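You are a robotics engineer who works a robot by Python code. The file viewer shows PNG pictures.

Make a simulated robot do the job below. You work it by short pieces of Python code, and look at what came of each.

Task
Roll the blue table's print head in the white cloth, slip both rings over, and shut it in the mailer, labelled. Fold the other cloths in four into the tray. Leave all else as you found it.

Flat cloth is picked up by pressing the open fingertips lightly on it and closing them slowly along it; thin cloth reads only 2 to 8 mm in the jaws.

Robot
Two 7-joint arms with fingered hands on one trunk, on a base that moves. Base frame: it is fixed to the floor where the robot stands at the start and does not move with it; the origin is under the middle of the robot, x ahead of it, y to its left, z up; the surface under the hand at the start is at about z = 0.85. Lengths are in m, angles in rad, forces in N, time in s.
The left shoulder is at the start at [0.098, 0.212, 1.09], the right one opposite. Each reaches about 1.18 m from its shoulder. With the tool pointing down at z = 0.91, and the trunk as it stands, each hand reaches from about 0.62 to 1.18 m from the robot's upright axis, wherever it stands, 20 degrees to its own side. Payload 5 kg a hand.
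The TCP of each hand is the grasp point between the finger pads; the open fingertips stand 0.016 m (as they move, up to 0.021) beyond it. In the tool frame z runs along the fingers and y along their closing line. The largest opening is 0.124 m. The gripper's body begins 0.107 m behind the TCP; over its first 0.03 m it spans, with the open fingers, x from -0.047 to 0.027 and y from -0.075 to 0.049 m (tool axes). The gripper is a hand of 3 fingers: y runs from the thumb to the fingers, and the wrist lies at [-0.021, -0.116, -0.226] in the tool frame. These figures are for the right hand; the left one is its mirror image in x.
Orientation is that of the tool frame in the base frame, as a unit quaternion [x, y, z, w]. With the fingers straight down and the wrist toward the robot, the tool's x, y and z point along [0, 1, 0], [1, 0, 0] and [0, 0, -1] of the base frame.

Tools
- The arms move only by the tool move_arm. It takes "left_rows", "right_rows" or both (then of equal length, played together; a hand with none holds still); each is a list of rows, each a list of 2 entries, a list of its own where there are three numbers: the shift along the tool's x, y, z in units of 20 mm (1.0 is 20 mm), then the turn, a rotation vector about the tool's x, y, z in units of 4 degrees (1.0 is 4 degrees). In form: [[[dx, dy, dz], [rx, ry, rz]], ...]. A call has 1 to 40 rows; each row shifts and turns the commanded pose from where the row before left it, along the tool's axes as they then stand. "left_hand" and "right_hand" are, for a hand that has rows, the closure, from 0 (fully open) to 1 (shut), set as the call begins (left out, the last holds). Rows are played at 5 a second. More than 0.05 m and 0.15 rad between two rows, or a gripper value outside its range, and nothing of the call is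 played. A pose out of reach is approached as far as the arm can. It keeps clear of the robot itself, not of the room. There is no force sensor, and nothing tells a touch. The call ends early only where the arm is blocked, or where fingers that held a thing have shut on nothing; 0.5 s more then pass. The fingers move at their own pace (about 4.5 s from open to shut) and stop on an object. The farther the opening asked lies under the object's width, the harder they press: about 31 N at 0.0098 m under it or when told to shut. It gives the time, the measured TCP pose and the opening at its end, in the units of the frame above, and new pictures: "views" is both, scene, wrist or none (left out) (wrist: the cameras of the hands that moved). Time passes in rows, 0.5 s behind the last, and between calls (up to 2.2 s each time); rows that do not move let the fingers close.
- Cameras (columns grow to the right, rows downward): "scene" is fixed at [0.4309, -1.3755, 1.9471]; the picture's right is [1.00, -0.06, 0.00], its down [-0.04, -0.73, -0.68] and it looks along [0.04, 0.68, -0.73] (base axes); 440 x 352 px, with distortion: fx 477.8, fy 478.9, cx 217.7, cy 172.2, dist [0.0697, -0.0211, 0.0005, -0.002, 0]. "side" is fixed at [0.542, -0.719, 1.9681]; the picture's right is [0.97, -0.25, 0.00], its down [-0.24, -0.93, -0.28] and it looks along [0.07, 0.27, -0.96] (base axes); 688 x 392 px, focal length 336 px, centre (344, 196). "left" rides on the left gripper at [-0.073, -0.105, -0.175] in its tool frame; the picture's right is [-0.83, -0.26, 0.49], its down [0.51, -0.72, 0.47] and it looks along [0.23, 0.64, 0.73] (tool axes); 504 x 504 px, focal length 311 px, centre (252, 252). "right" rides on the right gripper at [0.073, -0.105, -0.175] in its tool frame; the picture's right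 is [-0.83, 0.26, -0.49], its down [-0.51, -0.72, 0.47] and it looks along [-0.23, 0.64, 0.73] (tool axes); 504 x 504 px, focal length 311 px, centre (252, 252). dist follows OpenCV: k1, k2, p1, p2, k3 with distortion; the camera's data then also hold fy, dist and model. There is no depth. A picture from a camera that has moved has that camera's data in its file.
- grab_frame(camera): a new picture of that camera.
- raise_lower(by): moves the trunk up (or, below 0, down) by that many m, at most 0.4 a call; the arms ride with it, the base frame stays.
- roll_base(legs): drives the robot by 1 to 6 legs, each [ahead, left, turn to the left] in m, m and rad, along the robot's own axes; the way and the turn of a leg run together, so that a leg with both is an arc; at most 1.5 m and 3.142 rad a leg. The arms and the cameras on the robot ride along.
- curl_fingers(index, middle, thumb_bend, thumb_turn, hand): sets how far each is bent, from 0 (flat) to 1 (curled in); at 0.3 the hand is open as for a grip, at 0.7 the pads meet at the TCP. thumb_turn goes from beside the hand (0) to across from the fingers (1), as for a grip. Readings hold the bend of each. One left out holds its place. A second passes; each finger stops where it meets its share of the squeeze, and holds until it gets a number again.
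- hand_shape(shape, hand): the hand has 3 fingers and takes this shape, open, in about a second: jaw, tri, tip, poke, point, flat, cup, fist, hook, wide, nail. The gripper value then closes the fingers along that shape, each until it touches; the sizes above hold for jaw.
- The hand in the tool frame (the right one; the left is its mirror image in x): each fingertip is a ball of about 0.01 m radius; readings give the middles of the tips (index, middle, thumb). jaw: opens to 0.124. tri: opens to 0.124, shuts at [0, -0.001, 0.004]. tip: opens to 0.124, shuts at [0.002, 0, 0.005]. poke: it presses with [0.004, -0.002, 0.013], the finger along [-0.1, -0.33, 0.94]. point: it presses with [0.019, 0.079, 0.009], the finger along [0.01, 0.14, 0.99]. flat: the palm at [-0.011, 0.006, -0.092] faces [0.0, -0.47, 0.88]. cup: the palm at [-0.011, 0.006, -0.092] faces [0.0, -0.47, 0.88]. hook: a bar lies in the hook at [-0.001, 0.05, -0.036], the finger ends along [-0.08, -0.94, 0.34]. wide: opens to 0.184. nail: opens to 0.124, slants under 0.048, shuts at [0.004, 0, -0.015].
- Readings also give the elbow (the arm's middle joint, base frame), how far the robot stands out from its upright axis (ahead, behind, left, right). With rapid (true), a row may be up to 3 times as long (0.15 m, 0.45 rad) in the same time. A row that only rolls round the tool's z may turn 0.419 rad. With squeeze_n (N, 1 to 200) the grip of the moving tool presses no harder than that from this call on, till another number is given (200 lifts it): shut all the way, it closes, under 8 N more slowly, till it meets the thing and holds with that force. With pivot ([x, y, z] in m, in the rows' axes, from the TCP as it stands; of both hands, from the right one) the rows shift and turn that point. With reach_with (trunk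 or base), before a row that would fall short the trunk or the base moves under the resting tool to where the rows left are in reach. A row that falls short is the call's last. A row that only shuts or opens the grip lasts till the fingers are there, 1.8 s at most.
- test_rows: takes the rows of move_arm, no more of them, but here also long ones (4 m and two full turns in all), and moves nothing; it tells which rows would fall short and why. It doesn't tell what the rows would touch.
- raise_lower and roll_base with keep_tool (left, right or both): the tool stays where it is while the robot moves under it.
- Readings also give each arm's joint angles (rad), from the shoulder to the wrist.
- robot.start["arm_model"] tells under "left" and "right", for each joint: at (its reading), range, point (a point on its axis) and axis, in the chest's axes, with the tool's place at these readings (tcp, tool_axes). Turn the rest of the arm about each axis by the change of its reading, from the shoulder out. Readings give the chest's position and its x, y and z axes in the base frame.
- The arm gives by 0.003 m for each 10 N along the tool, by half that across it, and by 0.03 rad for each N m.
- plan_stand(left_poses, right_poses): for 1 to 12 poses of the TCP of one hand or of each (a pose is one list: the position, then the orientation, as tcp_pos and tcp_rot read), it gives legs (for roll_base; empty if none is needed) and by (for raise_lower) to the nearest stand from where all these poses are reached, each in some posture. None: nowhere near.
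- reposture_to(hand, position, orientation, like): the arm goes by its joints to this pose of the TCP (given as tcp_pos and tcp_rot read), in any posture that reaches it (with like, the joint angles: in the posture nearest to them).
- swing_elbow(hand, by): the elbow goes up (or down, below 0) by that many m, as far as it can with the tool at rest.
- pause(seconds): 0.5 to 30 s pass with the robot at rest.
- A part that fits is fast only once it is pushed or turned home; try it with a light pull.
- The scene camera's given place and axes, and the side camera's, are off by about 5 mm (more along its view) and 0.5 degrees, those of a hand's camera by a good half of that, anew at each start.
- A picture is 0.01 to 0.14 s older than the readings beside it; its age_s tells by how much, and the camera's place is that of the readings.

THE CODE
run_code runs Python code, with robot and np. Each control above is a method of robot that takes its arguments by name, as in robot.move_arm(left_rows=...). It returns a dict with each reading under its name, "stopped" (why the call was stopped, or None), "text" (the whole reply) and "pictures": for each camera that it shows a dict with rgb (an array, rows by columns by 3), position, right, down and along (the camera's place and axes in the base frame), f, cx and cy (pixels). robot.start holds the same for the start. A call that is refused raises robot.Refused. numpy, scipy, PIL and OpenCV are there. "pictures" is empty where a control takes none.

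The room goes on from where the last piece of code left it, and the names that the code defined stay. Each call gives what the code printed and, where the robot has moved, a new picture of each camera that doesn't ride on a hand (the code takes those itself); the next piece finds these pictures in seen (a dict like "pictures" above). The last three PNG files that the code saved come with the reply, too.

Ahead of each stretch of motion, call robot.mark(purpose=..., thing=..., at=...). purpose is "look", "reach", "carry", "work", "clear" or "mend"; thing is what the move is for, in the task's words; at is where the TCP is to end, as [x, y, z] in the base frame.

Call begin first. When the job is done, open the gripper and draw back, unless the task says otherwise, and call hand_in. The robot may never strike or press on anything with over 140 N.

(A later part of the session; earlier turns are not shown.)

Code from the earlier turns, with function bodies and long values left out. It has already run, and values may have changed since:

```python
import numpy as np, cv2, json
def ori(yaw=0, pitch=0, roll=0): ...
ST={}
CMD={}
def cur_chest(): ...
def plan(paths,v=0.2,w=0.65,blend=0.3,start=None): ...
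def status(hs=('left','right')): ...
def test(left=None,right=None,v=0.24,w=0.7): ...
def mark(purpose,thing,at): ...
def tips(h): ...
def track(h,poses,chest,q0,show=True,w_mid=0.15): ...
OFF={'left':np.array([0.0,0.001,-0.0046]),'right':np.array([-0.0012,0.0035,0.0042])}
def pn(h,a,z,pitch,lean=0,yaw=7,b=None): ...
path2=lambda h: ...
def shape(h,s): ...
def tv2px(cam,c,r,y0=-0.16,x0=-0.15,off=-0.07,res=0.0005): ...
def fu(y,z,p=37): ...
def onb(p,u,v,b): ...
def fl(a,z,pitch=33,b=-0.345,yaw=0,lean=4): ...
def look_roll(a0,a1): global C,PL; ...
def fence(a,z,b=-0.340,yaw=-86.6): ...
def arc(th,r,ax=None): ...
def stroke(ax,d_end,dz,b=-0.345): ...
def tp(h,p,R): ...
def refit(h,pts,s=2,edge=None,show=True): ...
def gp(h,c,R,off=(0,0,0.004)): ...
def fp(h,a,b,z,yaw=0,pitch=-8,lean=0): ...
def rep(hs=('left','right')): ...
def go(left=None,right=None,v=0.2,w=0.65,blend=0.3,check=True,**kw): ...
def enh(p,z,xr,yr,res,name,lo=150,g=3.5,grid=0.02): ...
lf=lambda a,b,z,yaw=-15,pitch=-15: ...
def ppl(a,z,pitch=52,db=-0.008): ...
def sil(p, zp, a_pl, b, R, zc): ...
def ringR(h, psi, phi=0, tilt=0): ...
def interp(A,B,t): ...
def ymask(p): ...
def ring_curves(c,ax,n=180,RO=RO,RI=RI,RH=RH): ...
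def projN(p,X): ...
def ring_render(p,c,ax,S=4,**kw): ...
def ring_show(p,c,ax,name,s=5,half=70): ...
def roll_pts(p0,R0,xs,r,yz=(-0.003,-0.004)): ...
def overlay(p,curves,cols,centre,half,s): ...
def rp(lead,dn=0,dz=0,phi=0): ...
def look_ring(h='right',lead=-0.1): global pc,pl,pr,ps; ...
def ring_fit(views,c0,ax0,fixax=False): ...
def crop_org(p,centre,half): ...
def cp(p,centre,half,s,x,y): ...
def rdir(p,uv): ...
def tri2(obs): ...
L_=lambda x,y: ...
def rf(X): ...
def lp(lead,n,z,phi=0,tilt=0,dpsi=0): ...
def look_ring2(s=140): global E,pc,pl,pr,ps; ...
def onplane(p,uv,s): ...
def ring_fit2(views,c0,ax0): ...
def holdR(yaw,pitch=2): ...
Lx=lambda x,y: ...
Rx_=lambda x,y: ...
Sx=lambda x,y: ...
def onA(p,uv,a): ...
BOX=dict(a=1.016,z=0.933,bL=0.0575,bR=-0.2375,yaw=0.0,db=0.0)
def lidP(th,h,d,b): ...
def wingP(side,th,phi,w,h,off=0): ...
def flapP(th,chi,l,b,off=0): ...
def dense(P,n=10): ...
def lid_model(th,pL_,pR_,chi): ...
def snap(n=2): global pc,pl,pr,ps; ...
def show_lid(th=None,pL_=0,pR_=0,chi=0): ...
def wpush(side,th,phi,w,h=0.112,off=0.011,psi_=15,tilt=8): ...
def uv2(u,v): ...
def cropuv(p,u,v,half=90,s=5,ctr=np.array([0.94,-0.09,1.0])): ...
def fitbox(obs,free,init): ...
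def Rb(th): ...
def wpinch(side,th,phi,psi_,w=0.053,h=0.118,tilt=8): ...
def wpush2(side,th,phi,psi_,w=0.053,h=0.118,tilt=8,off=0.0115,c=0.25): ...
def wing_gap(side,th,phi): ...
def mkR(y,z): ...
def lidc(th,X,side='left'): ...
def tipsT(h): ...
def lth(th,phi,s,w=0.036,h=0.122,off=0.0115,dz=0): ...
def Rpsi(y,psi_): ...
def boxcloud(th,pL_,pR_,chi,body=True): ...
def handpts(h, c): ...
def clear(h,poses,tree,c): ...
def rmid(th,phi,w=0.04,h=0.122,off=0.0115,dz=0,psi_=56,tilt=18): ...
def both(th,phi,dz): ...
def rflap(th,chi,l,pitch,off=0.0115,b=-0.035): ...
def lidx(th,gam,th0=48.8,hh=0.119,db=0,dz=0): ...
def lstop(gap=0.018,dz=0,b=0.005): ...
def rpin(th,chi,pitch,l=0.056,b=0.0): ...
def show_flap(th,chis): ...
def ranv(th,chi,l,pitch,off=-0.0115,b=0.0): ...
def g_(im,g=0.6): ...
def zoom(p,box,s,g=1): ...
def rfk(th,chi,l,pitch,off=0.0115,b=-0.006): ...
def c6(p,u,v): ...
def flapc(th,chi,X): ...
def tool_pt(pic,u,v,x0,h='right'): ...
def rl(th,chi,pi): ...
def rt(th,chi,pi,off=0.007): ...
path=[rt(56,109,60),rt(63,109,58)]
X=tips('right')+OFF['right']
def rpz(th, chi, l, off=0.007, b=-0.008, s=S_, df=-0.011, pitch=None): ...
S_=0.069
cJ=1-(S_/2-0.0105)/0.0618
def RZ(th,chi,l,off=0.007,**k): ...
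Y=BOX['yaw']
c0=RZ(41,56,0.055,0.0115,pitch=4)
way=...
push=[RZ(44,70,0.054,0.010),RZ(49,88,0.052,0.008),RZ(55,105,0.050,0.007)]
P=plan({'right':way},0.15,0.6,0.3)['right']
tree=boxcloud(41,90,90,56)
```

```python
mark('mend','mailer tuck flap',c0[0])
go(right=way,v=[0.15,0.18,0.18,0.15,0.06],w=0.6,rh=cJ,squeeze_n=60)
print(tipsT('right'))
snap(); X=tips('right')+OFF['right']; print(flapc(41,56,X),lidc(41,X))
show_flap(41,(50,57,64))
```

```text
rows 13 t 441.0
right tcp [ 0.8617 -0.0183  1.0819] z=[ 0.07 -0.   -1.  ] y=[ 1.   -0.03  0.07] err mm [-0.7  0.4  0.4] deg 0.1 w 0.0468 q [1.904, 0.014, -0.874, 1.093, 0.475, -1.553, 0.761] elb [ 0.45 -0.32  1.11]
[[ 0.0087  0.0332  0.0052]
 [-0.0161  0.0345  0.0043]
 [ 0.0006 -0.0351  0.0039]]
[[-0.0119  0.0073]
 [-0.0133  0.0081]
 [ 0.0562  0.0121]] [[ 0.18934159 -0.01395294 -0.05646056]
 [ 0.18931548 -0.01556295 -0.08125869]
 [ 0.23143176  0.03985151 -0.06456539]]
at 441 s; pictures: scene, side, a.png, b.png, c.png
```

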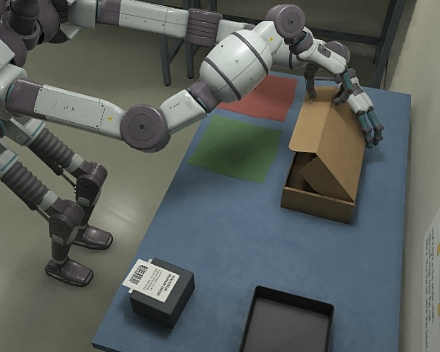

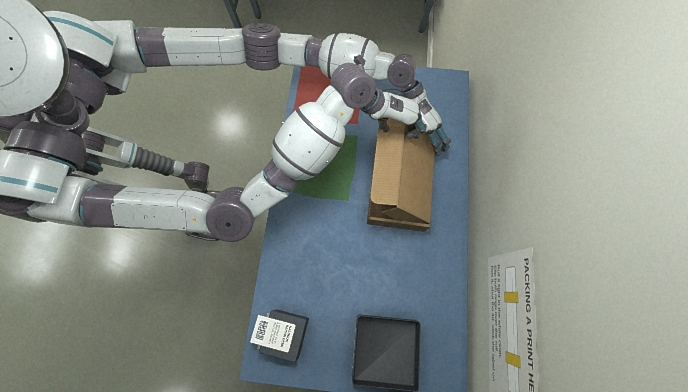

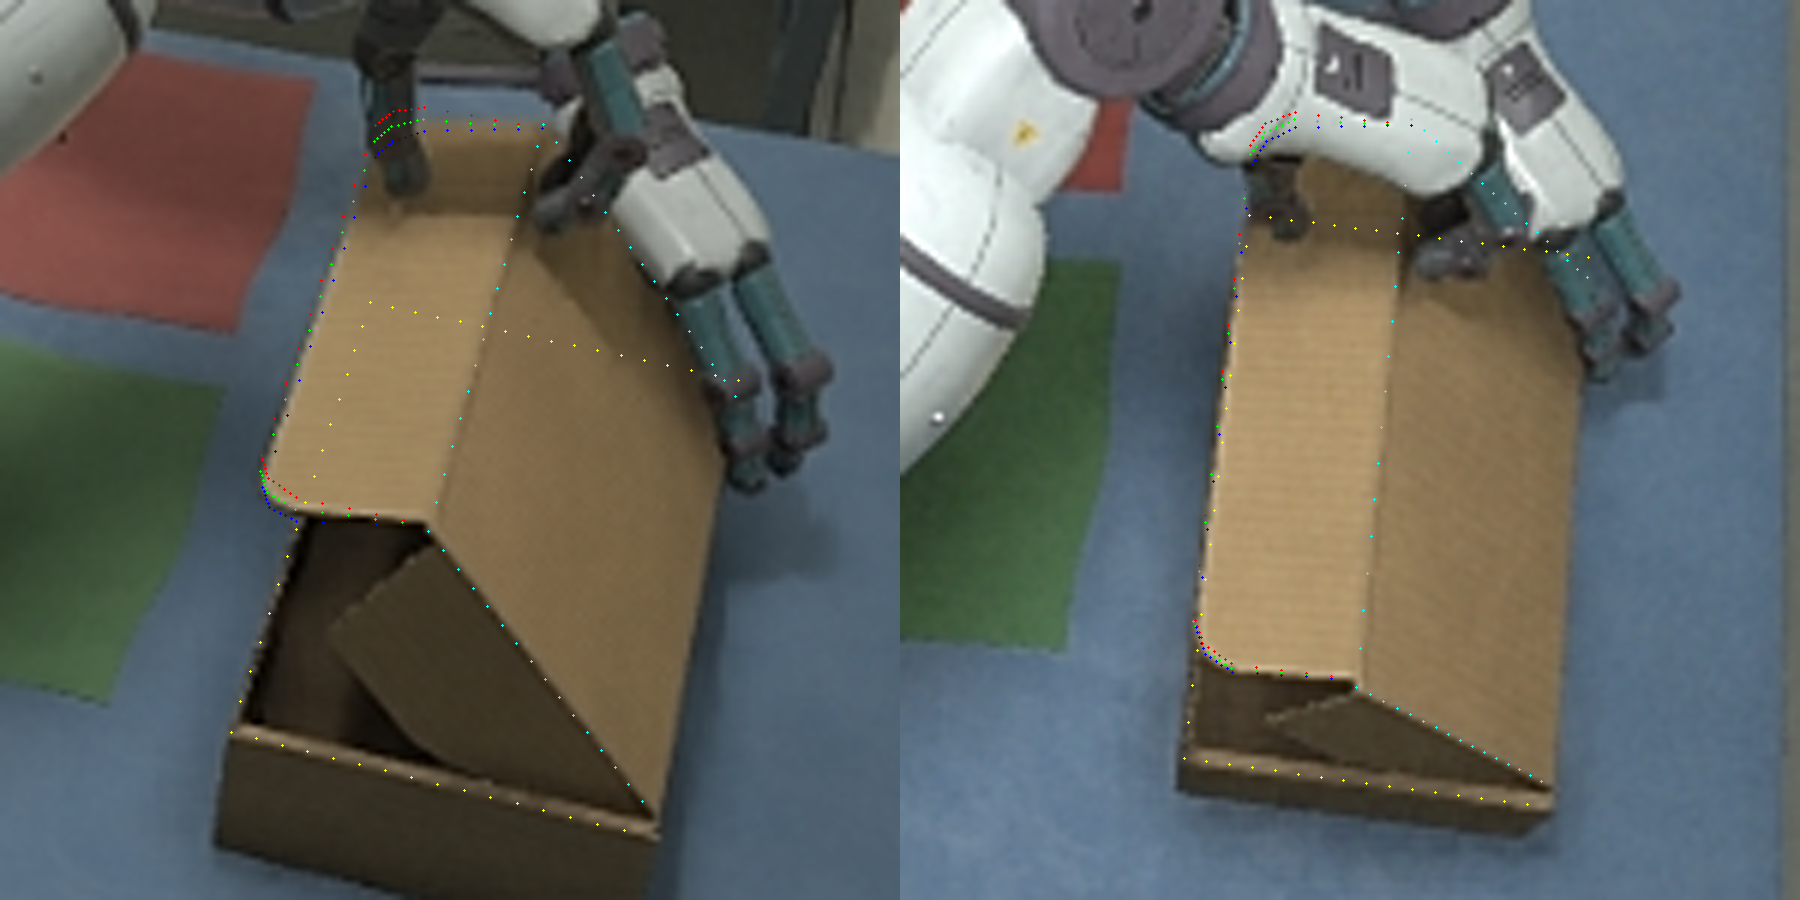

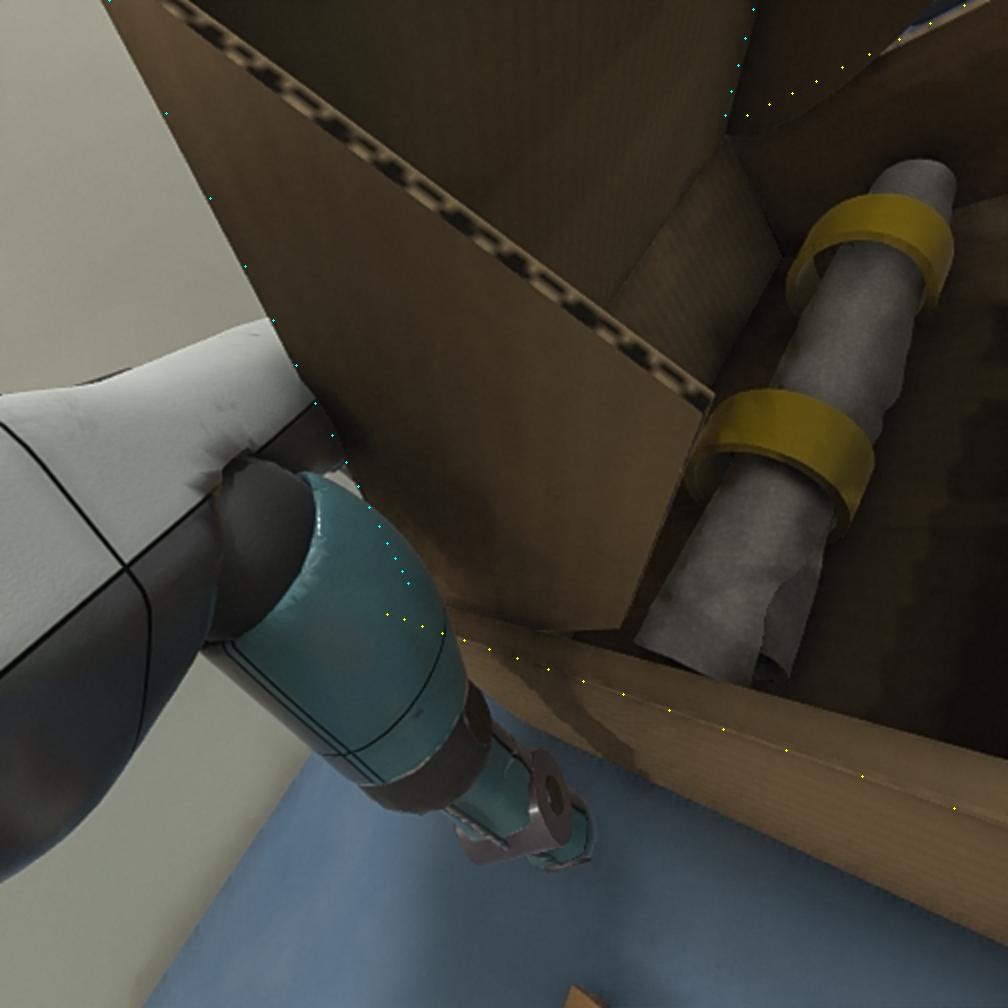

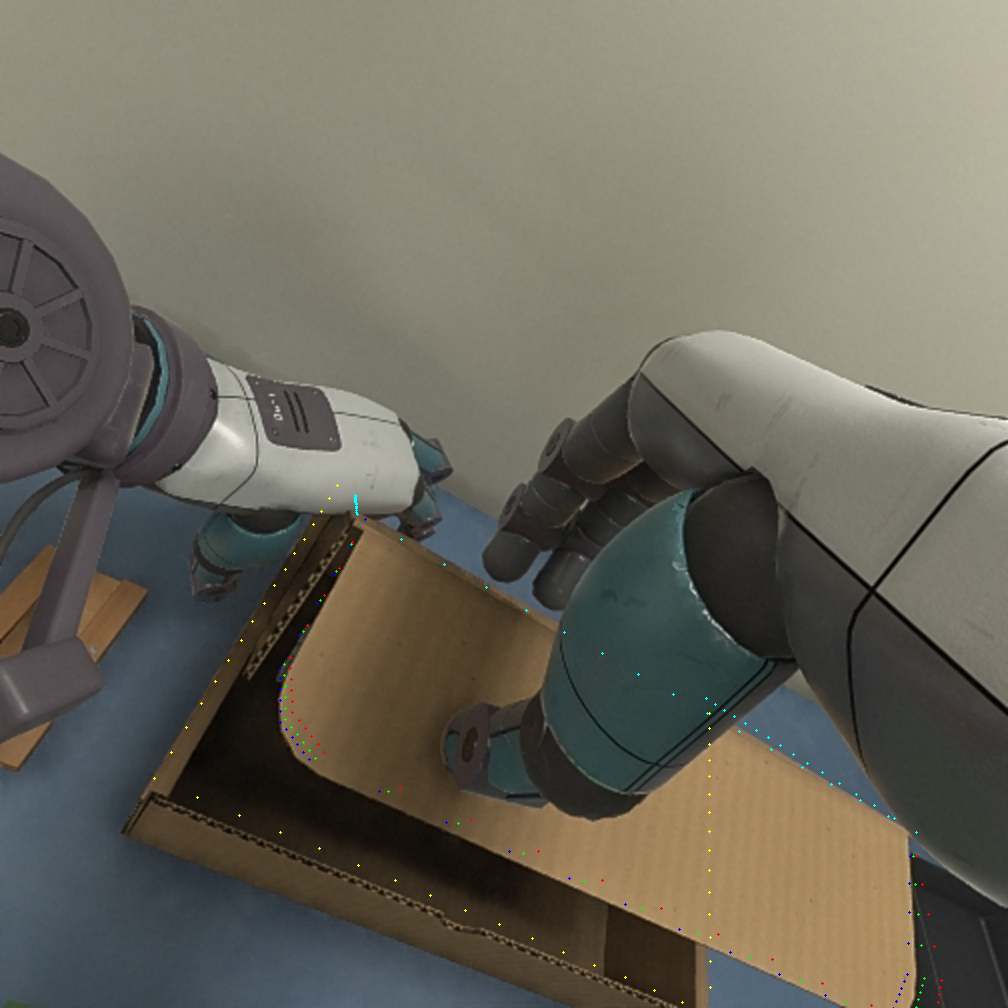

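```python
push=[RZ(44,70,0.054,0.010),RZ(48,88,0.052,0.008),RZ(53,104,0.050,0.007),RZ(58,108,0.050,0.007)]
mark('work','mailer tuck flap',push[-1][0])
go(right=push,v=0.06,w=0.35)
print(tipsT('right')); status(('left',))
snap(); X=tips('right')+OFF['right']; print(flapc(58,108,X),lidc(58,X))
show_flap(58,(98,108,118))
```

```text
rows 10 t 443.3
right tcp [ 0.8541 -0.0183  1.0037] z=[ 0.49 -0.01 -0.87] y=[ 0.87 -0.03  0.49] err mm [-2.8  0.1  2.3] deg 0.2 w 0.049 q [1.677, 0.159, -1.031, 1.445, 0.052, -1.319, 1.035] elb [ 0.41 -0.39  1.  ]
[[ 0.0087  0.0332  0.0052]
 [-0.0161  0.0345  0.0043]
 [-0.0013 -0.0357  0.0041]]
left tcp [0.9811 0.0462 0.9161] z=[ 0.26 -0.17 -0.95] y=[ 0.66 -0.69  0.3 ] err mm [-0.  -0.7  2.6] deg 0.2 w 0.1072 q [1.852, 0.367, -1.014, 0.625, 1.67, -0.855, -0.862] elb [0.42 0.23 1.09]
[[ 0.0027 -0.0396]
 [ 0.0011 -0.04  ]
 [ 0.0493  0.0112]] [[ 0.15154136 -0.00967357 -0.05667882]
 [ 0.1516479  -0.01128845 -0.08147642]
 [ 0.18538385  0.05032028 -0.06686923]]
at 443 s; pictures: scene, side, a.png, b.png, c.png
```

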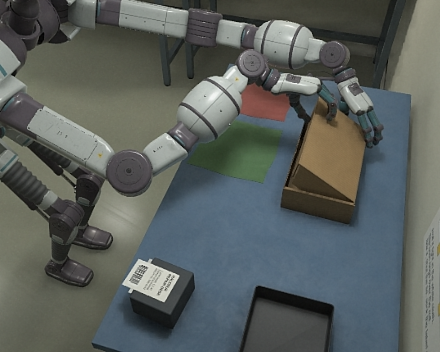

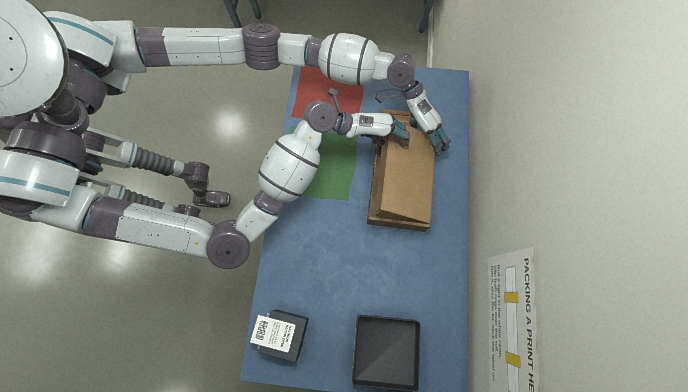

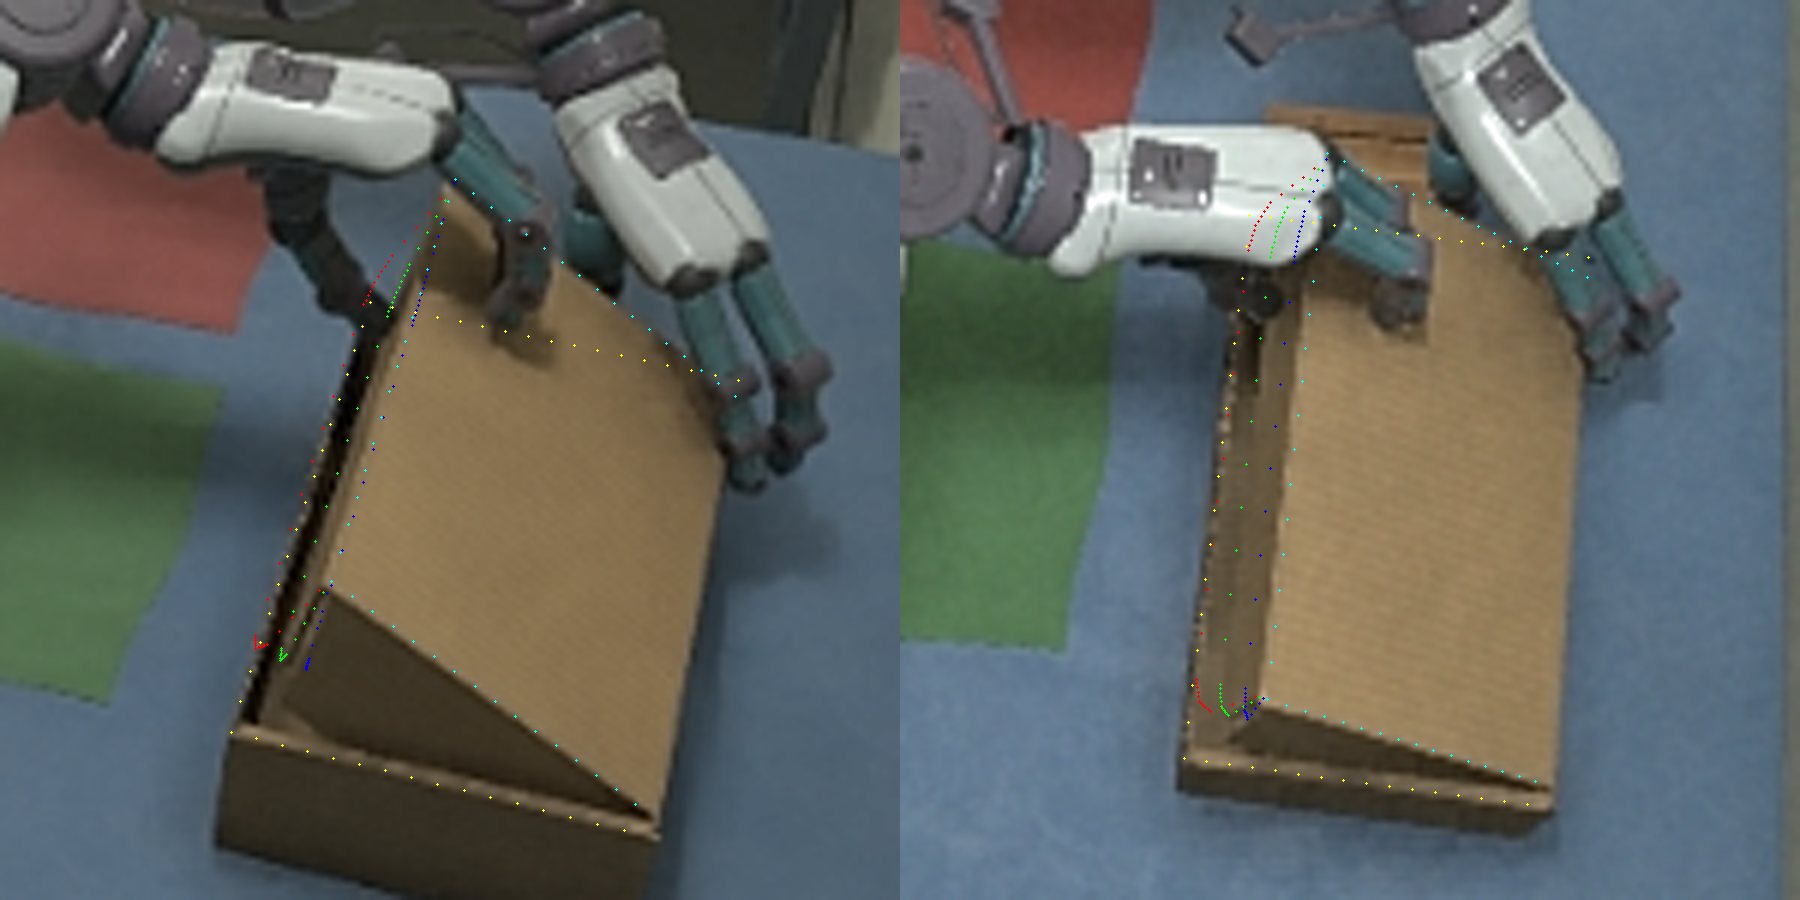

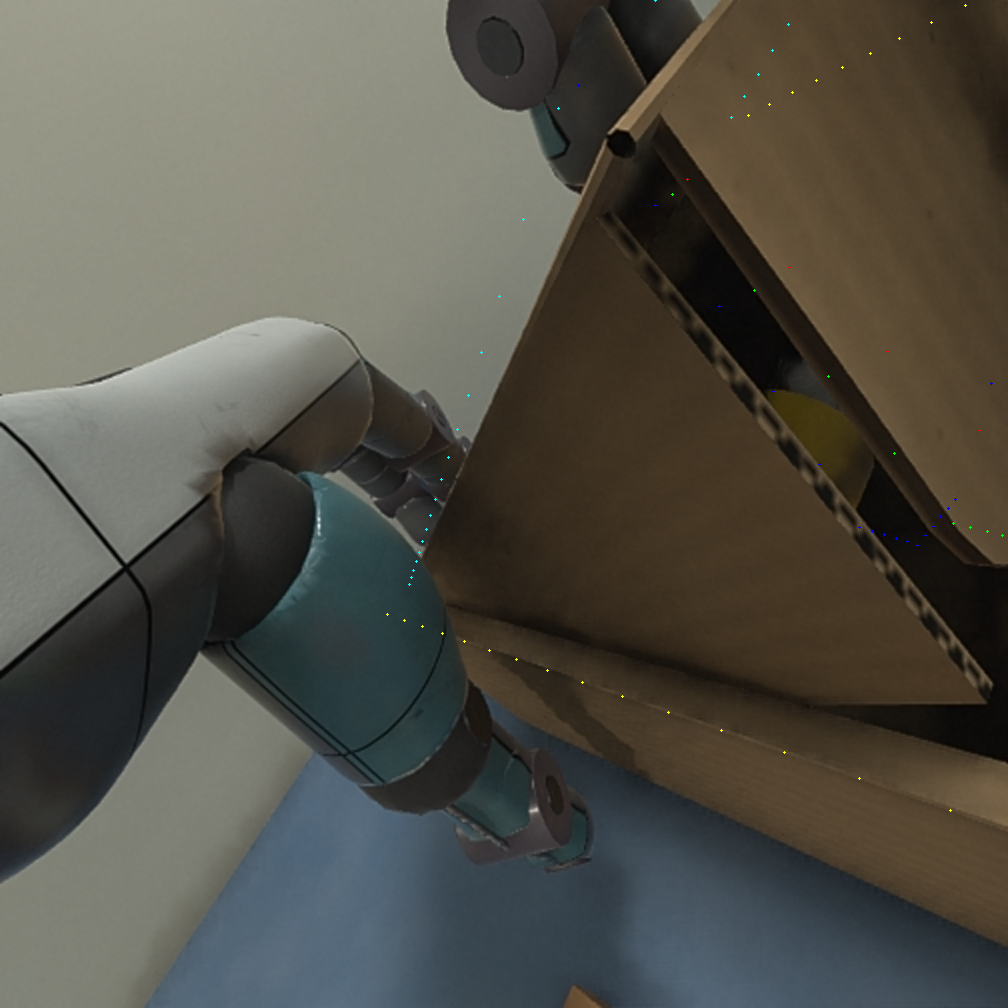

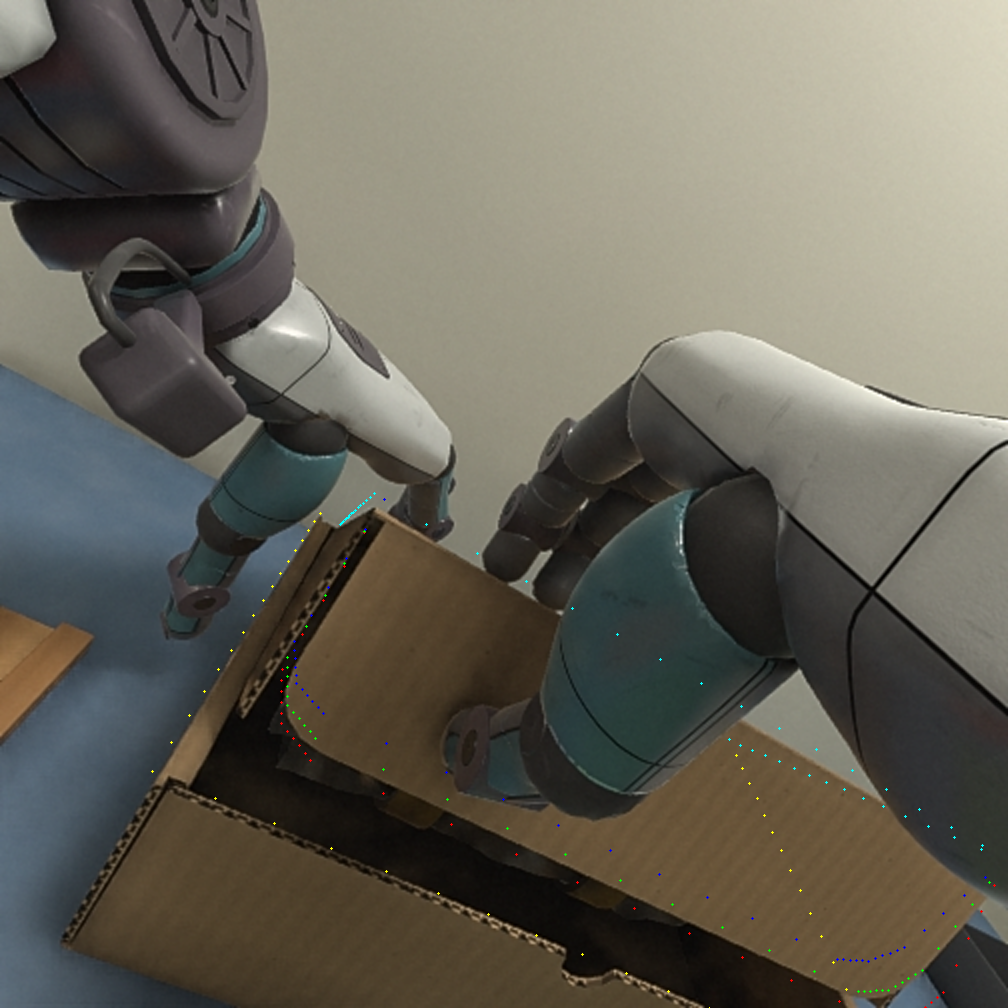

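```python
push=[RZ(63,108,0.050,0.007),RZ(68,108,0.049,0.007),RZ(75,104,0.036,0.007)]
for p,R in push: print((p+OFF['right']+tipsT('right')@R.T).round(4))
mark('work','mailer tuck flap',push[-1][0])
go(right=push,v=0.05,w=0.3)
print(tipsT('right')); status(('left',))
snap(); X=tips('right')+OFF['right']; print(flapc(75,104,X),lidc(75,X))
show_flap(75,(94,104,114))
```

```text
[[ 0.8805 -0.0046  1.0085]
 [ 0.8803 -0.0294  1.0099]
 [ 0.8229 -0.0127  0.9702]]
[[ 0.8757 -0.0044  0.9965]
 [ 0.8753 -0.0292  0.998 ]
 [ 0.8204 -0.0126  0.955 ]]
[[ 0.877  -0.0044  0.9777]
 [ 0.8769 -0.0293  0.9791]
 [ 0.8157 -0.0125  0.9456]]
rows 8 t 445.4
right tcp [ 0.8439 -0.0173  0.9642] z=[ 0.49 -0.02 -0.87] y=[ 0.87 -0.02  0.49] err mm [-2.2  0.8  3.8] deg 0.7 w 0.0504 q [1.627, 0.169, -1.054, 1.463, 0.012, -1.304, 1.065] elb [ 0.4  -0.39  0.98]
[[ 0.0082  0.0339  0.005 ]
 [-0.016   0.0354  0.0049]
 [ 0.0009 -0.0383  0.0044]]
left tcp [0.9811 0.0462 0.9157] z=[ 0.26 -0.17 -0.95] y=[ 0.66 -0.69  0.3 ] err mm [-0.  -0.7  2.2] deg 0.2 w 0.106 q [1.85, 0.367, -1.014, 0.621, 1.67, -0.853, -0.862] elb [0.42 0.23 1.09]
[[-0.0011 -0.0505]
 [-0.002  -0.0518]
 [ 0.0348  0.0122]] [[ 0.14129905 -0.01325167 -0.05642474]
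 [ 0.14024809 -0.01451689 -0.08061553]
 [ 0.19339908  0.03667567 -0.06412783]]
at 445 s; pictures: scene, side, a.png, b.png, c.png
```

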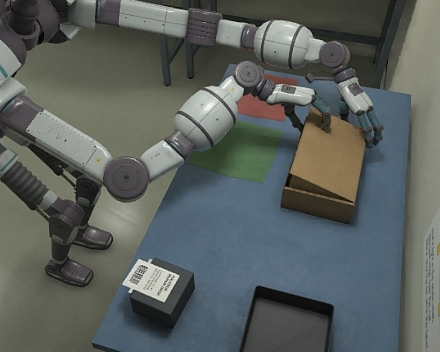

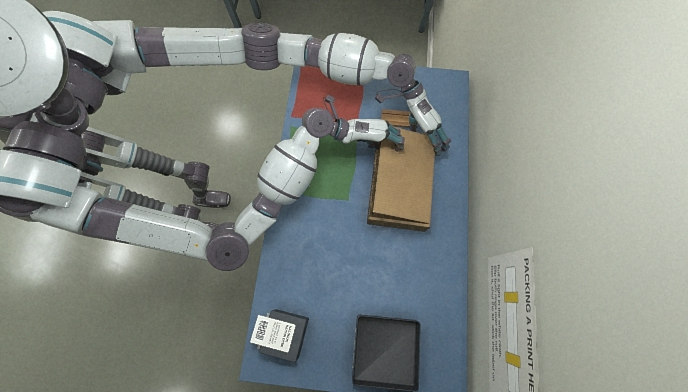

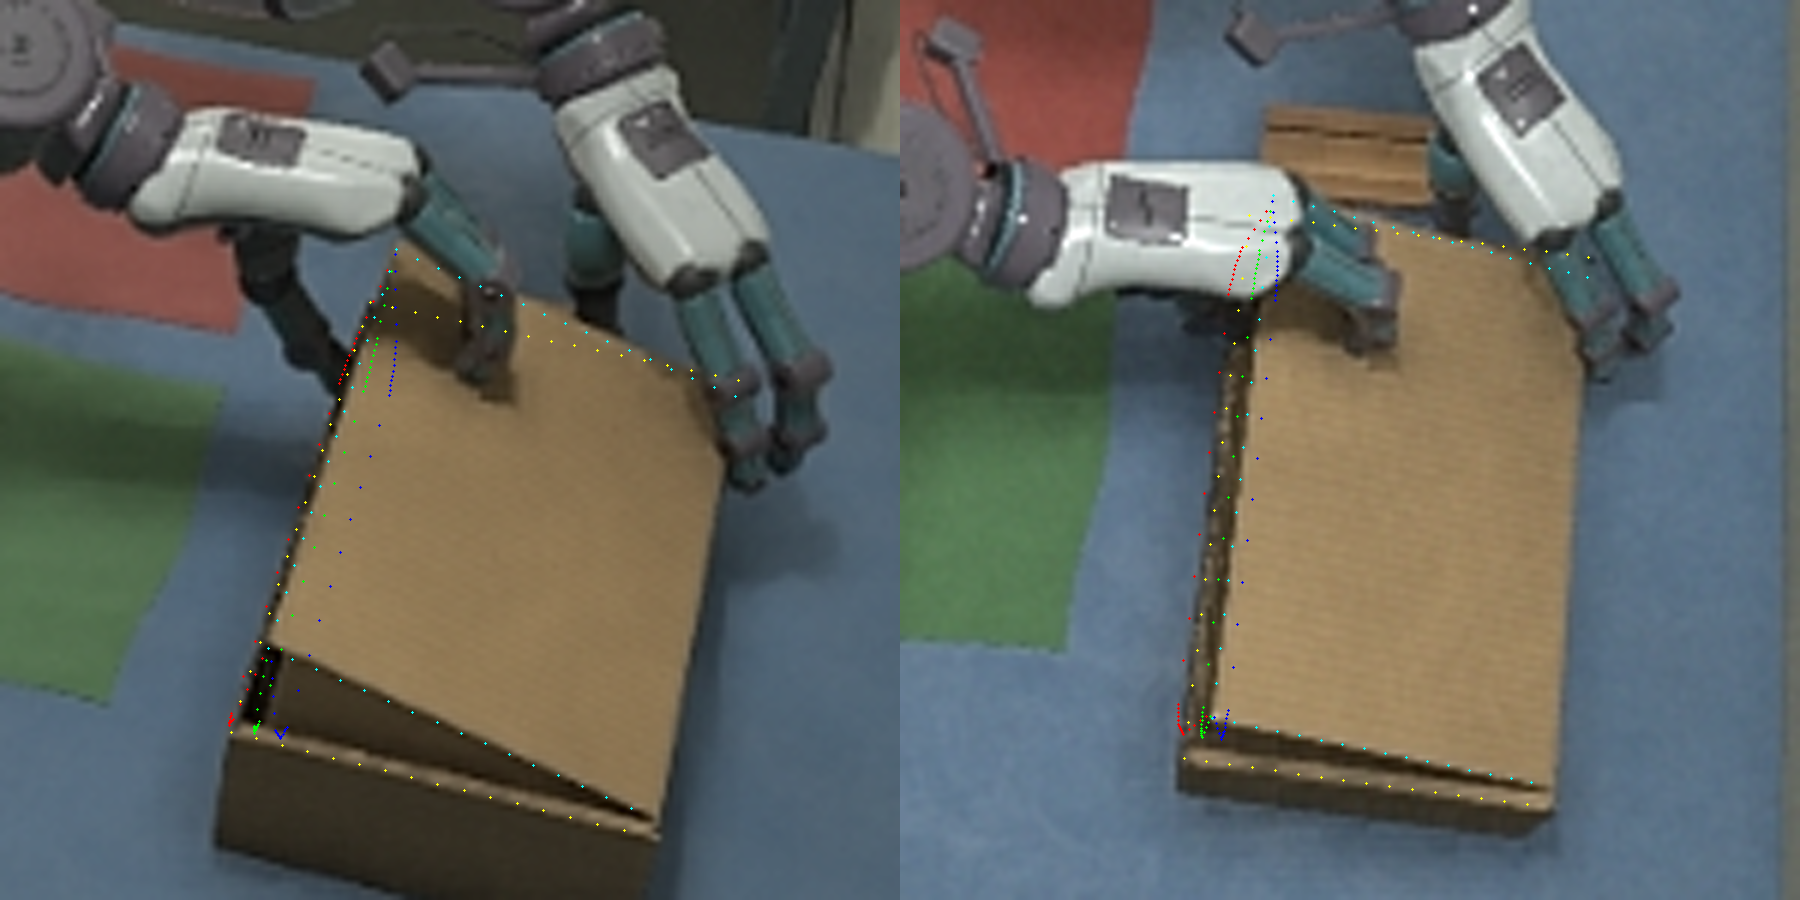

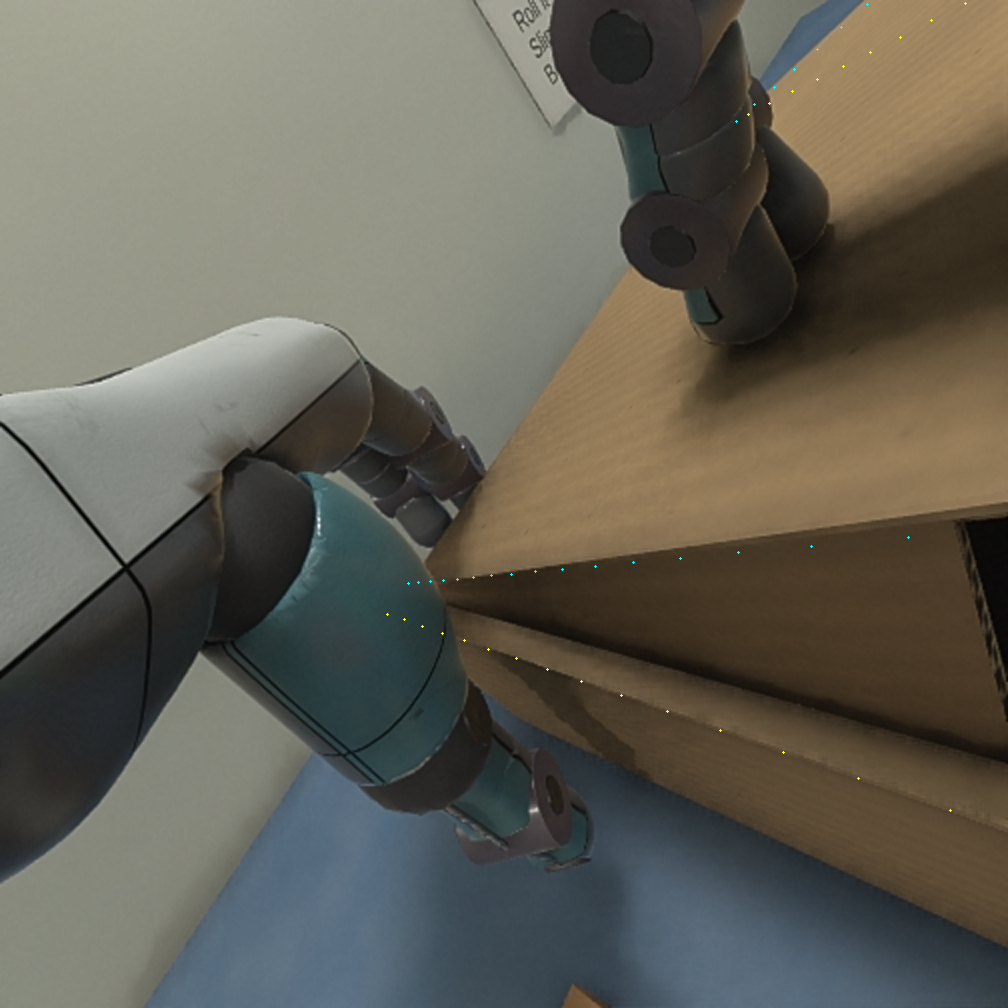

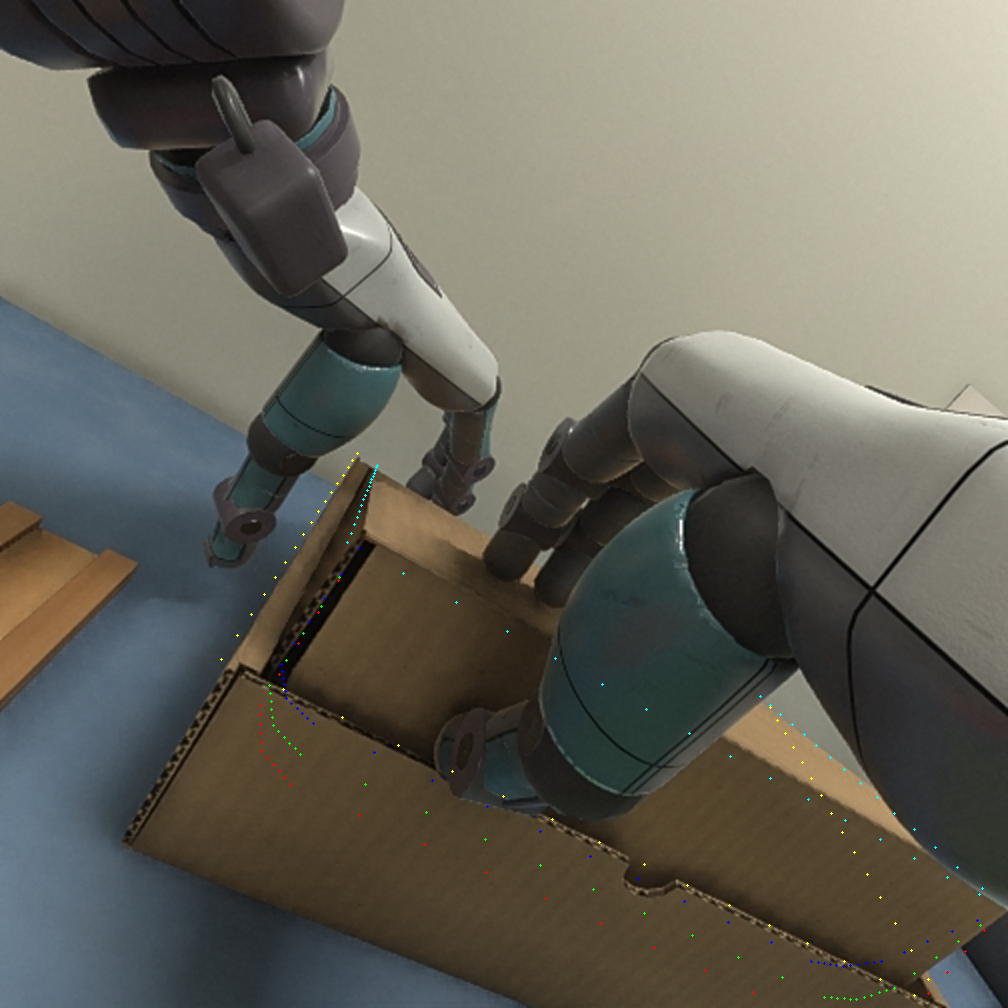

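```python
def rlid(th,h,pitch,d=-0.011,b=-0.008): return gp('right',lidP(th,h,d,b),ori(BOX['yaw'],pitch,0),(0,S_/2,0.005))
push=[rlid(76.5,0.139,19),rlid(83,0.141,9),rlid(90,0.143,6,d=-0.009)]
for p,R in push: print((p+OFF['right']+tipsT('right')@R.T).round(4))
mark('work','mailer lid',push[-1][0])
go(right=push,v=0.05,w=0.4)
print(tipsT('right')); status(('left',))
snap(); X=tips('right')+OFF['right']; print(lidc(90,X))
show_flap(90,(90,))
```

```text
[[ 0.875  -0.0049  0.9759]
 [ 0.8756 -0.0291  0.9765]
 [ 0.8063 -0.0099  0.953 ]]
[[ 0.8689 -0.0047  0.961 ]
 [ 0.8696 -0.0289  0.9613]
 [ 0.7973 -0.0096  0.9503]]
[[ 0.8645 -0.0045  0.9419]
 [ 0.8652 -0.0288  0.9422]
 [ 0.7925 -0.0095  0.935 ]]
rows 8 t 447.4
right tcp [ 0.8306 -0.018   0.9388] z=[ 0.11 -0.   -0.99] y=[ 0.99 -0.03  0.11] err mm [-0.5 -0.4  1.4] deg 0.1 w 0.0488 q [1.691, 0.093, -0.956, 1.279, 0.365, -1.47, 0.881] elb [ 0.42 -0.36  1.01]
[[ 0.0078  0.0324  0.0051]
 [-0.0156  0.0334  0.0054]
 [ 0.0003 -0.034   0.0032]]
left tcp [0.9813 0.046  0.916 ] z=[ 0.26 -0.17 -0.95] y=[ 0.66 -0.69  0.3 ] err mm [ 0.1 -0.9  2.5] deg 0.3 w 0.1072 q [1.85, 0.367, -1.012, 0.625, 1.672, -0.855, -0.864] elb [0.42 0.23 1.09]
[[ 0.14556097 -0.01017989 -0.05807138]
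 [ 0.14450678 -0.009971   -0.08146999]
 [ 0.21177753 -0.00500289 -0.06564674]]
at 447 s; pictures: scene, side, a.png, b.png, c.png
```

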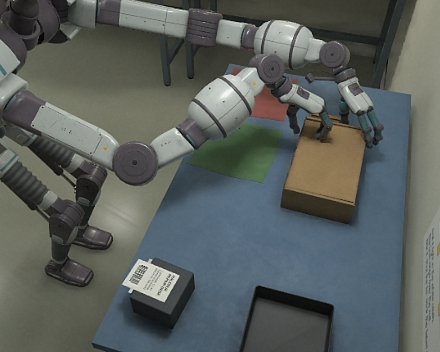

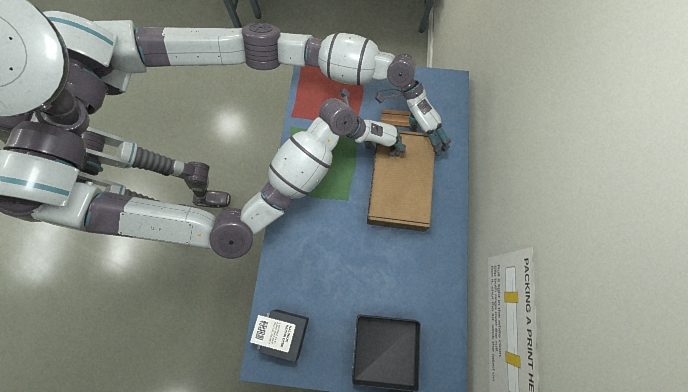

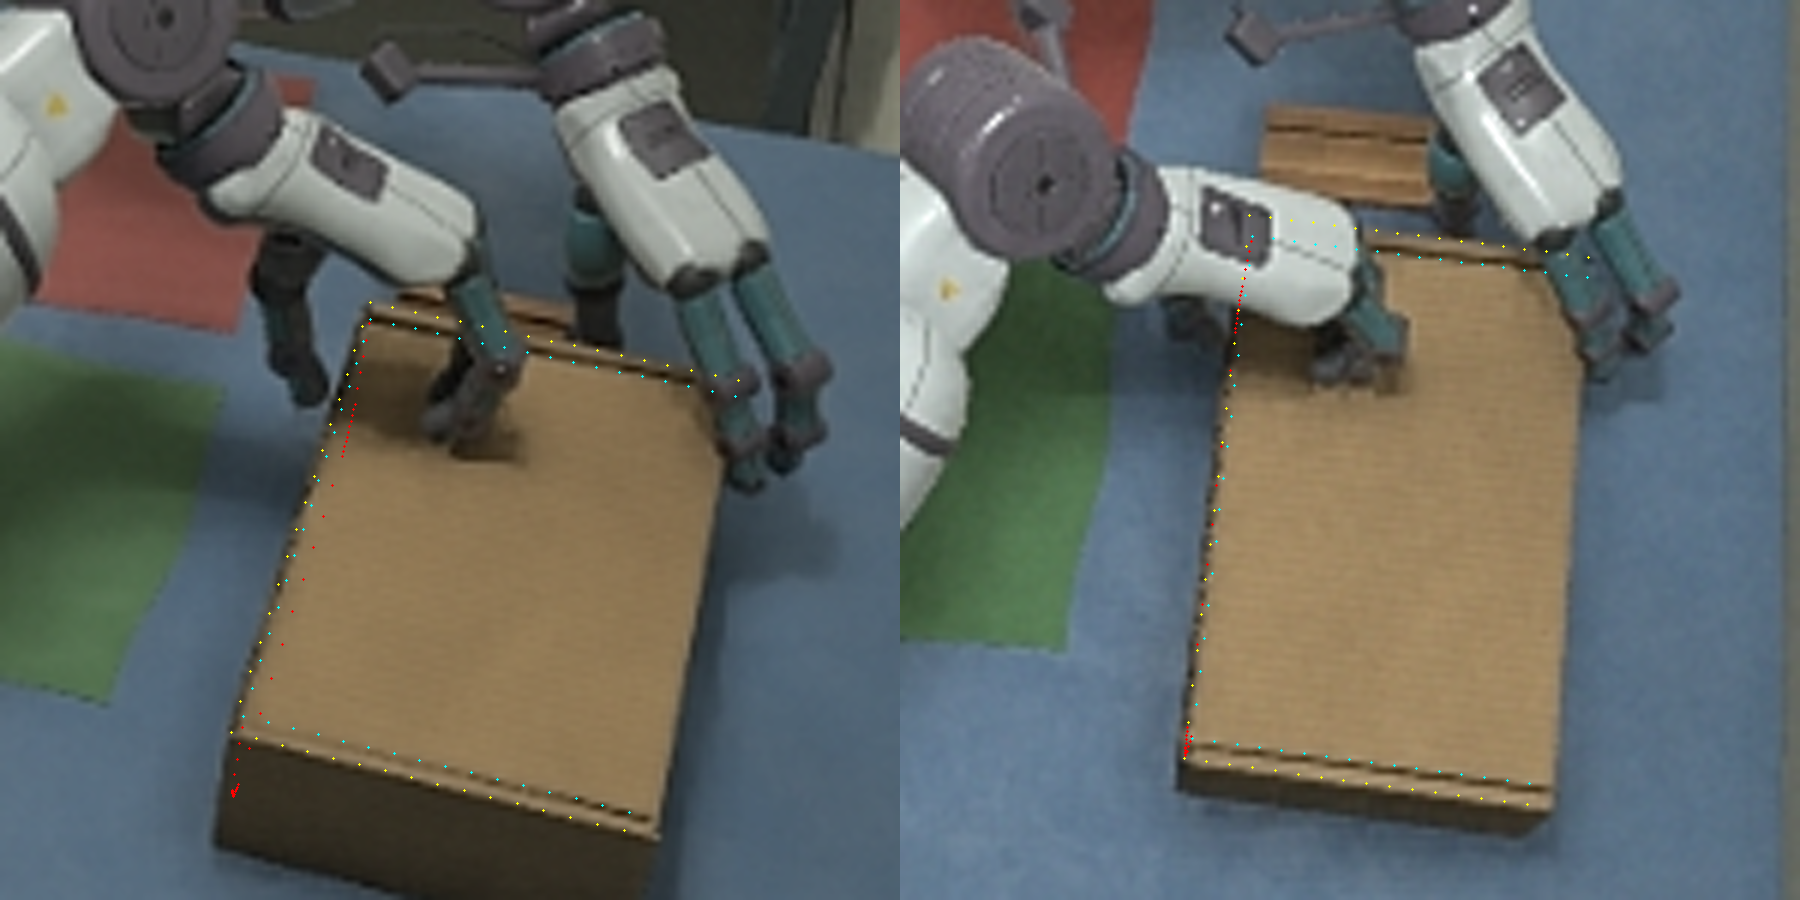

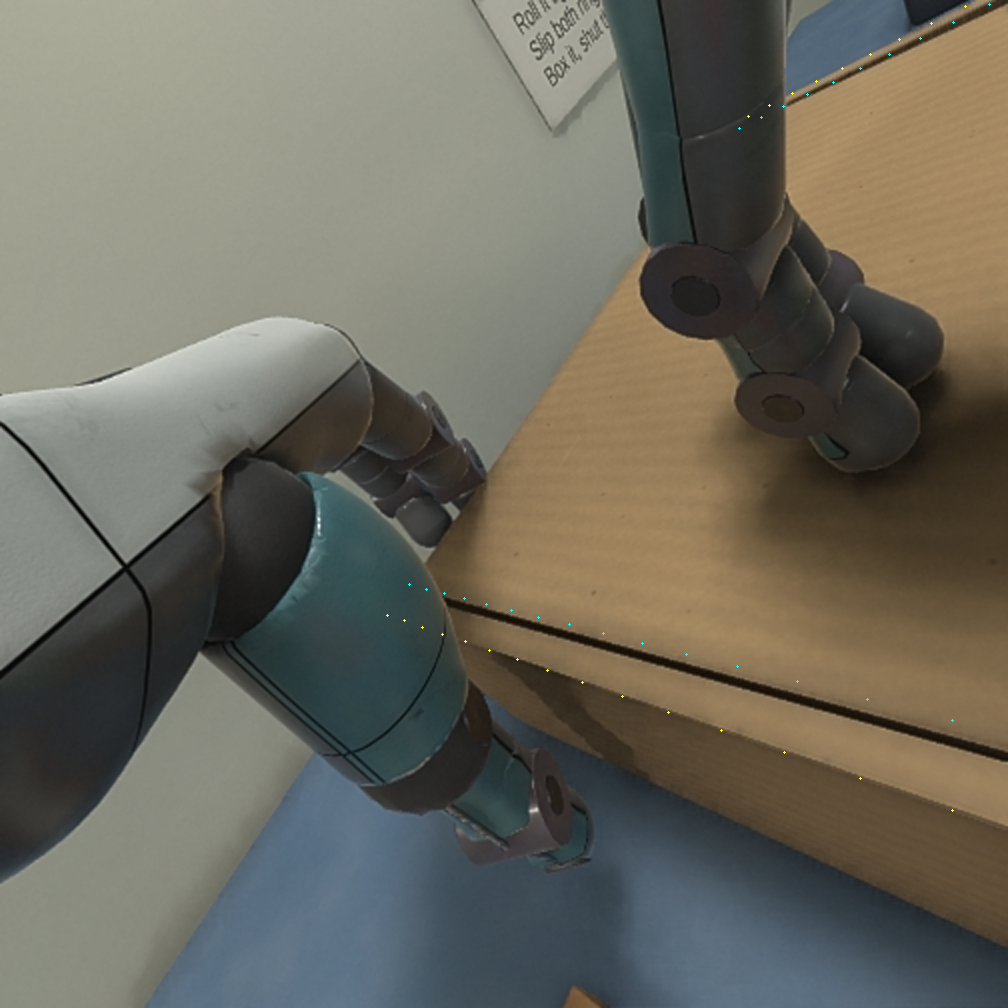

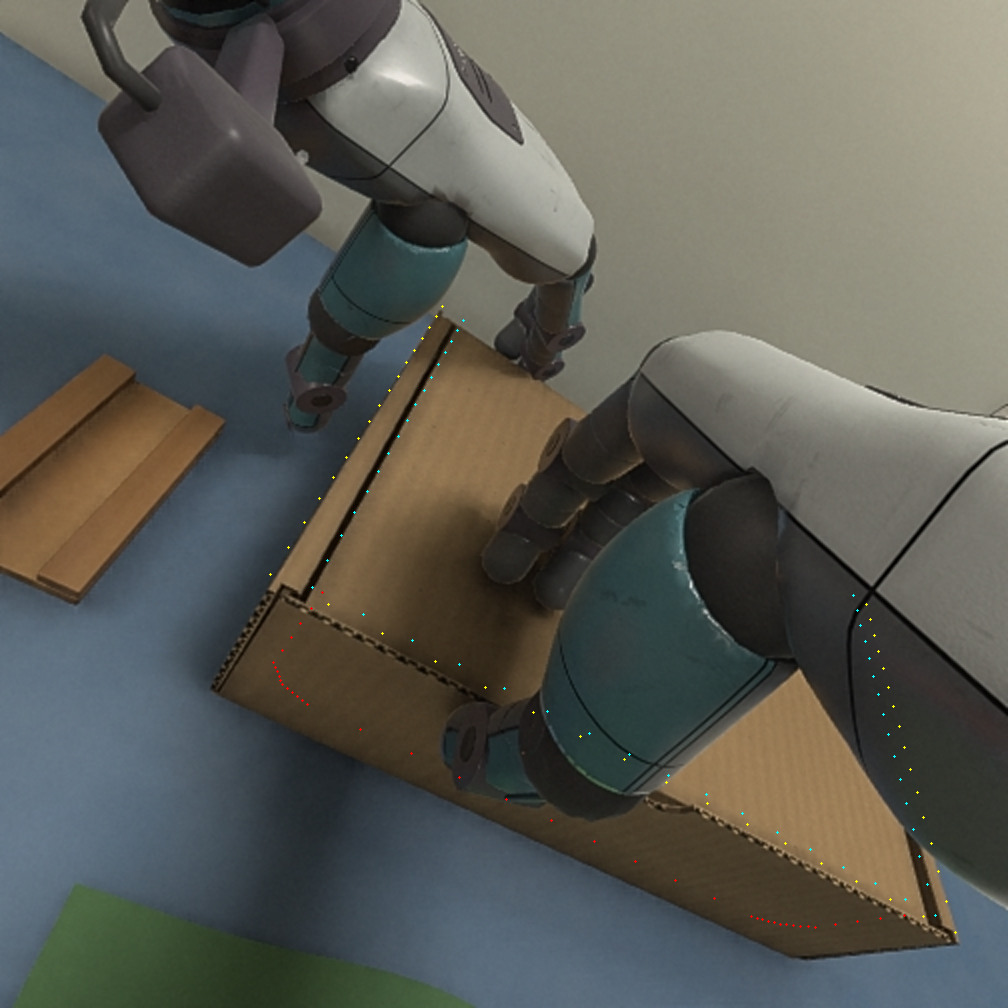

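```python
pL,RL=CMD['left']; pR,RR=CMD['right']
Lw=[(pL+np.array([0.004,0.004,0.012]),RL),(pL+np.array([-0.005,0.02,0.075]),RL)]
Rw=[(pR+np.array([0,0,0.012]),RR),(pR+np.array([-0.02,-0.03,0.06]),ori(Y,15,0))]
mark('clear','mailer',Rw[-1][0])
go(left=Lw,right=Rw,v=[0.03,0.12])
snap(); show_flap(90,(90,))
```

```text
rows 7 t 449.3
left tcp [0.9757 0.0667 0.9899] z=[ 0.26 -0.17 -0.95] y=[ 0.66 -0.69  0.3 ] err mm [-0.4 -0.2  1.4] deg 0.2 w 0.1066 q [1.929, 0.426, -1.045, 0.695, 1.677, -0.922, -0.785] elb [0.42 0.25 1.12]
right tcp [ 0.8107 -0.048   0.9966] z=[ 0.26 -0.01 -0.96] y=[ 0.96 -0.03  0.26] err mm [-0.4 -0.4 -0.8] deg 0.3 w 0.0496 q [1.689, 0.194, -0.962, 1.504, 0.293, -1.506, 0.934] elb [ 0.41 -0.4   1.01]
at 449 s; pictures: scene, side, a.png, b.png, c.png
```

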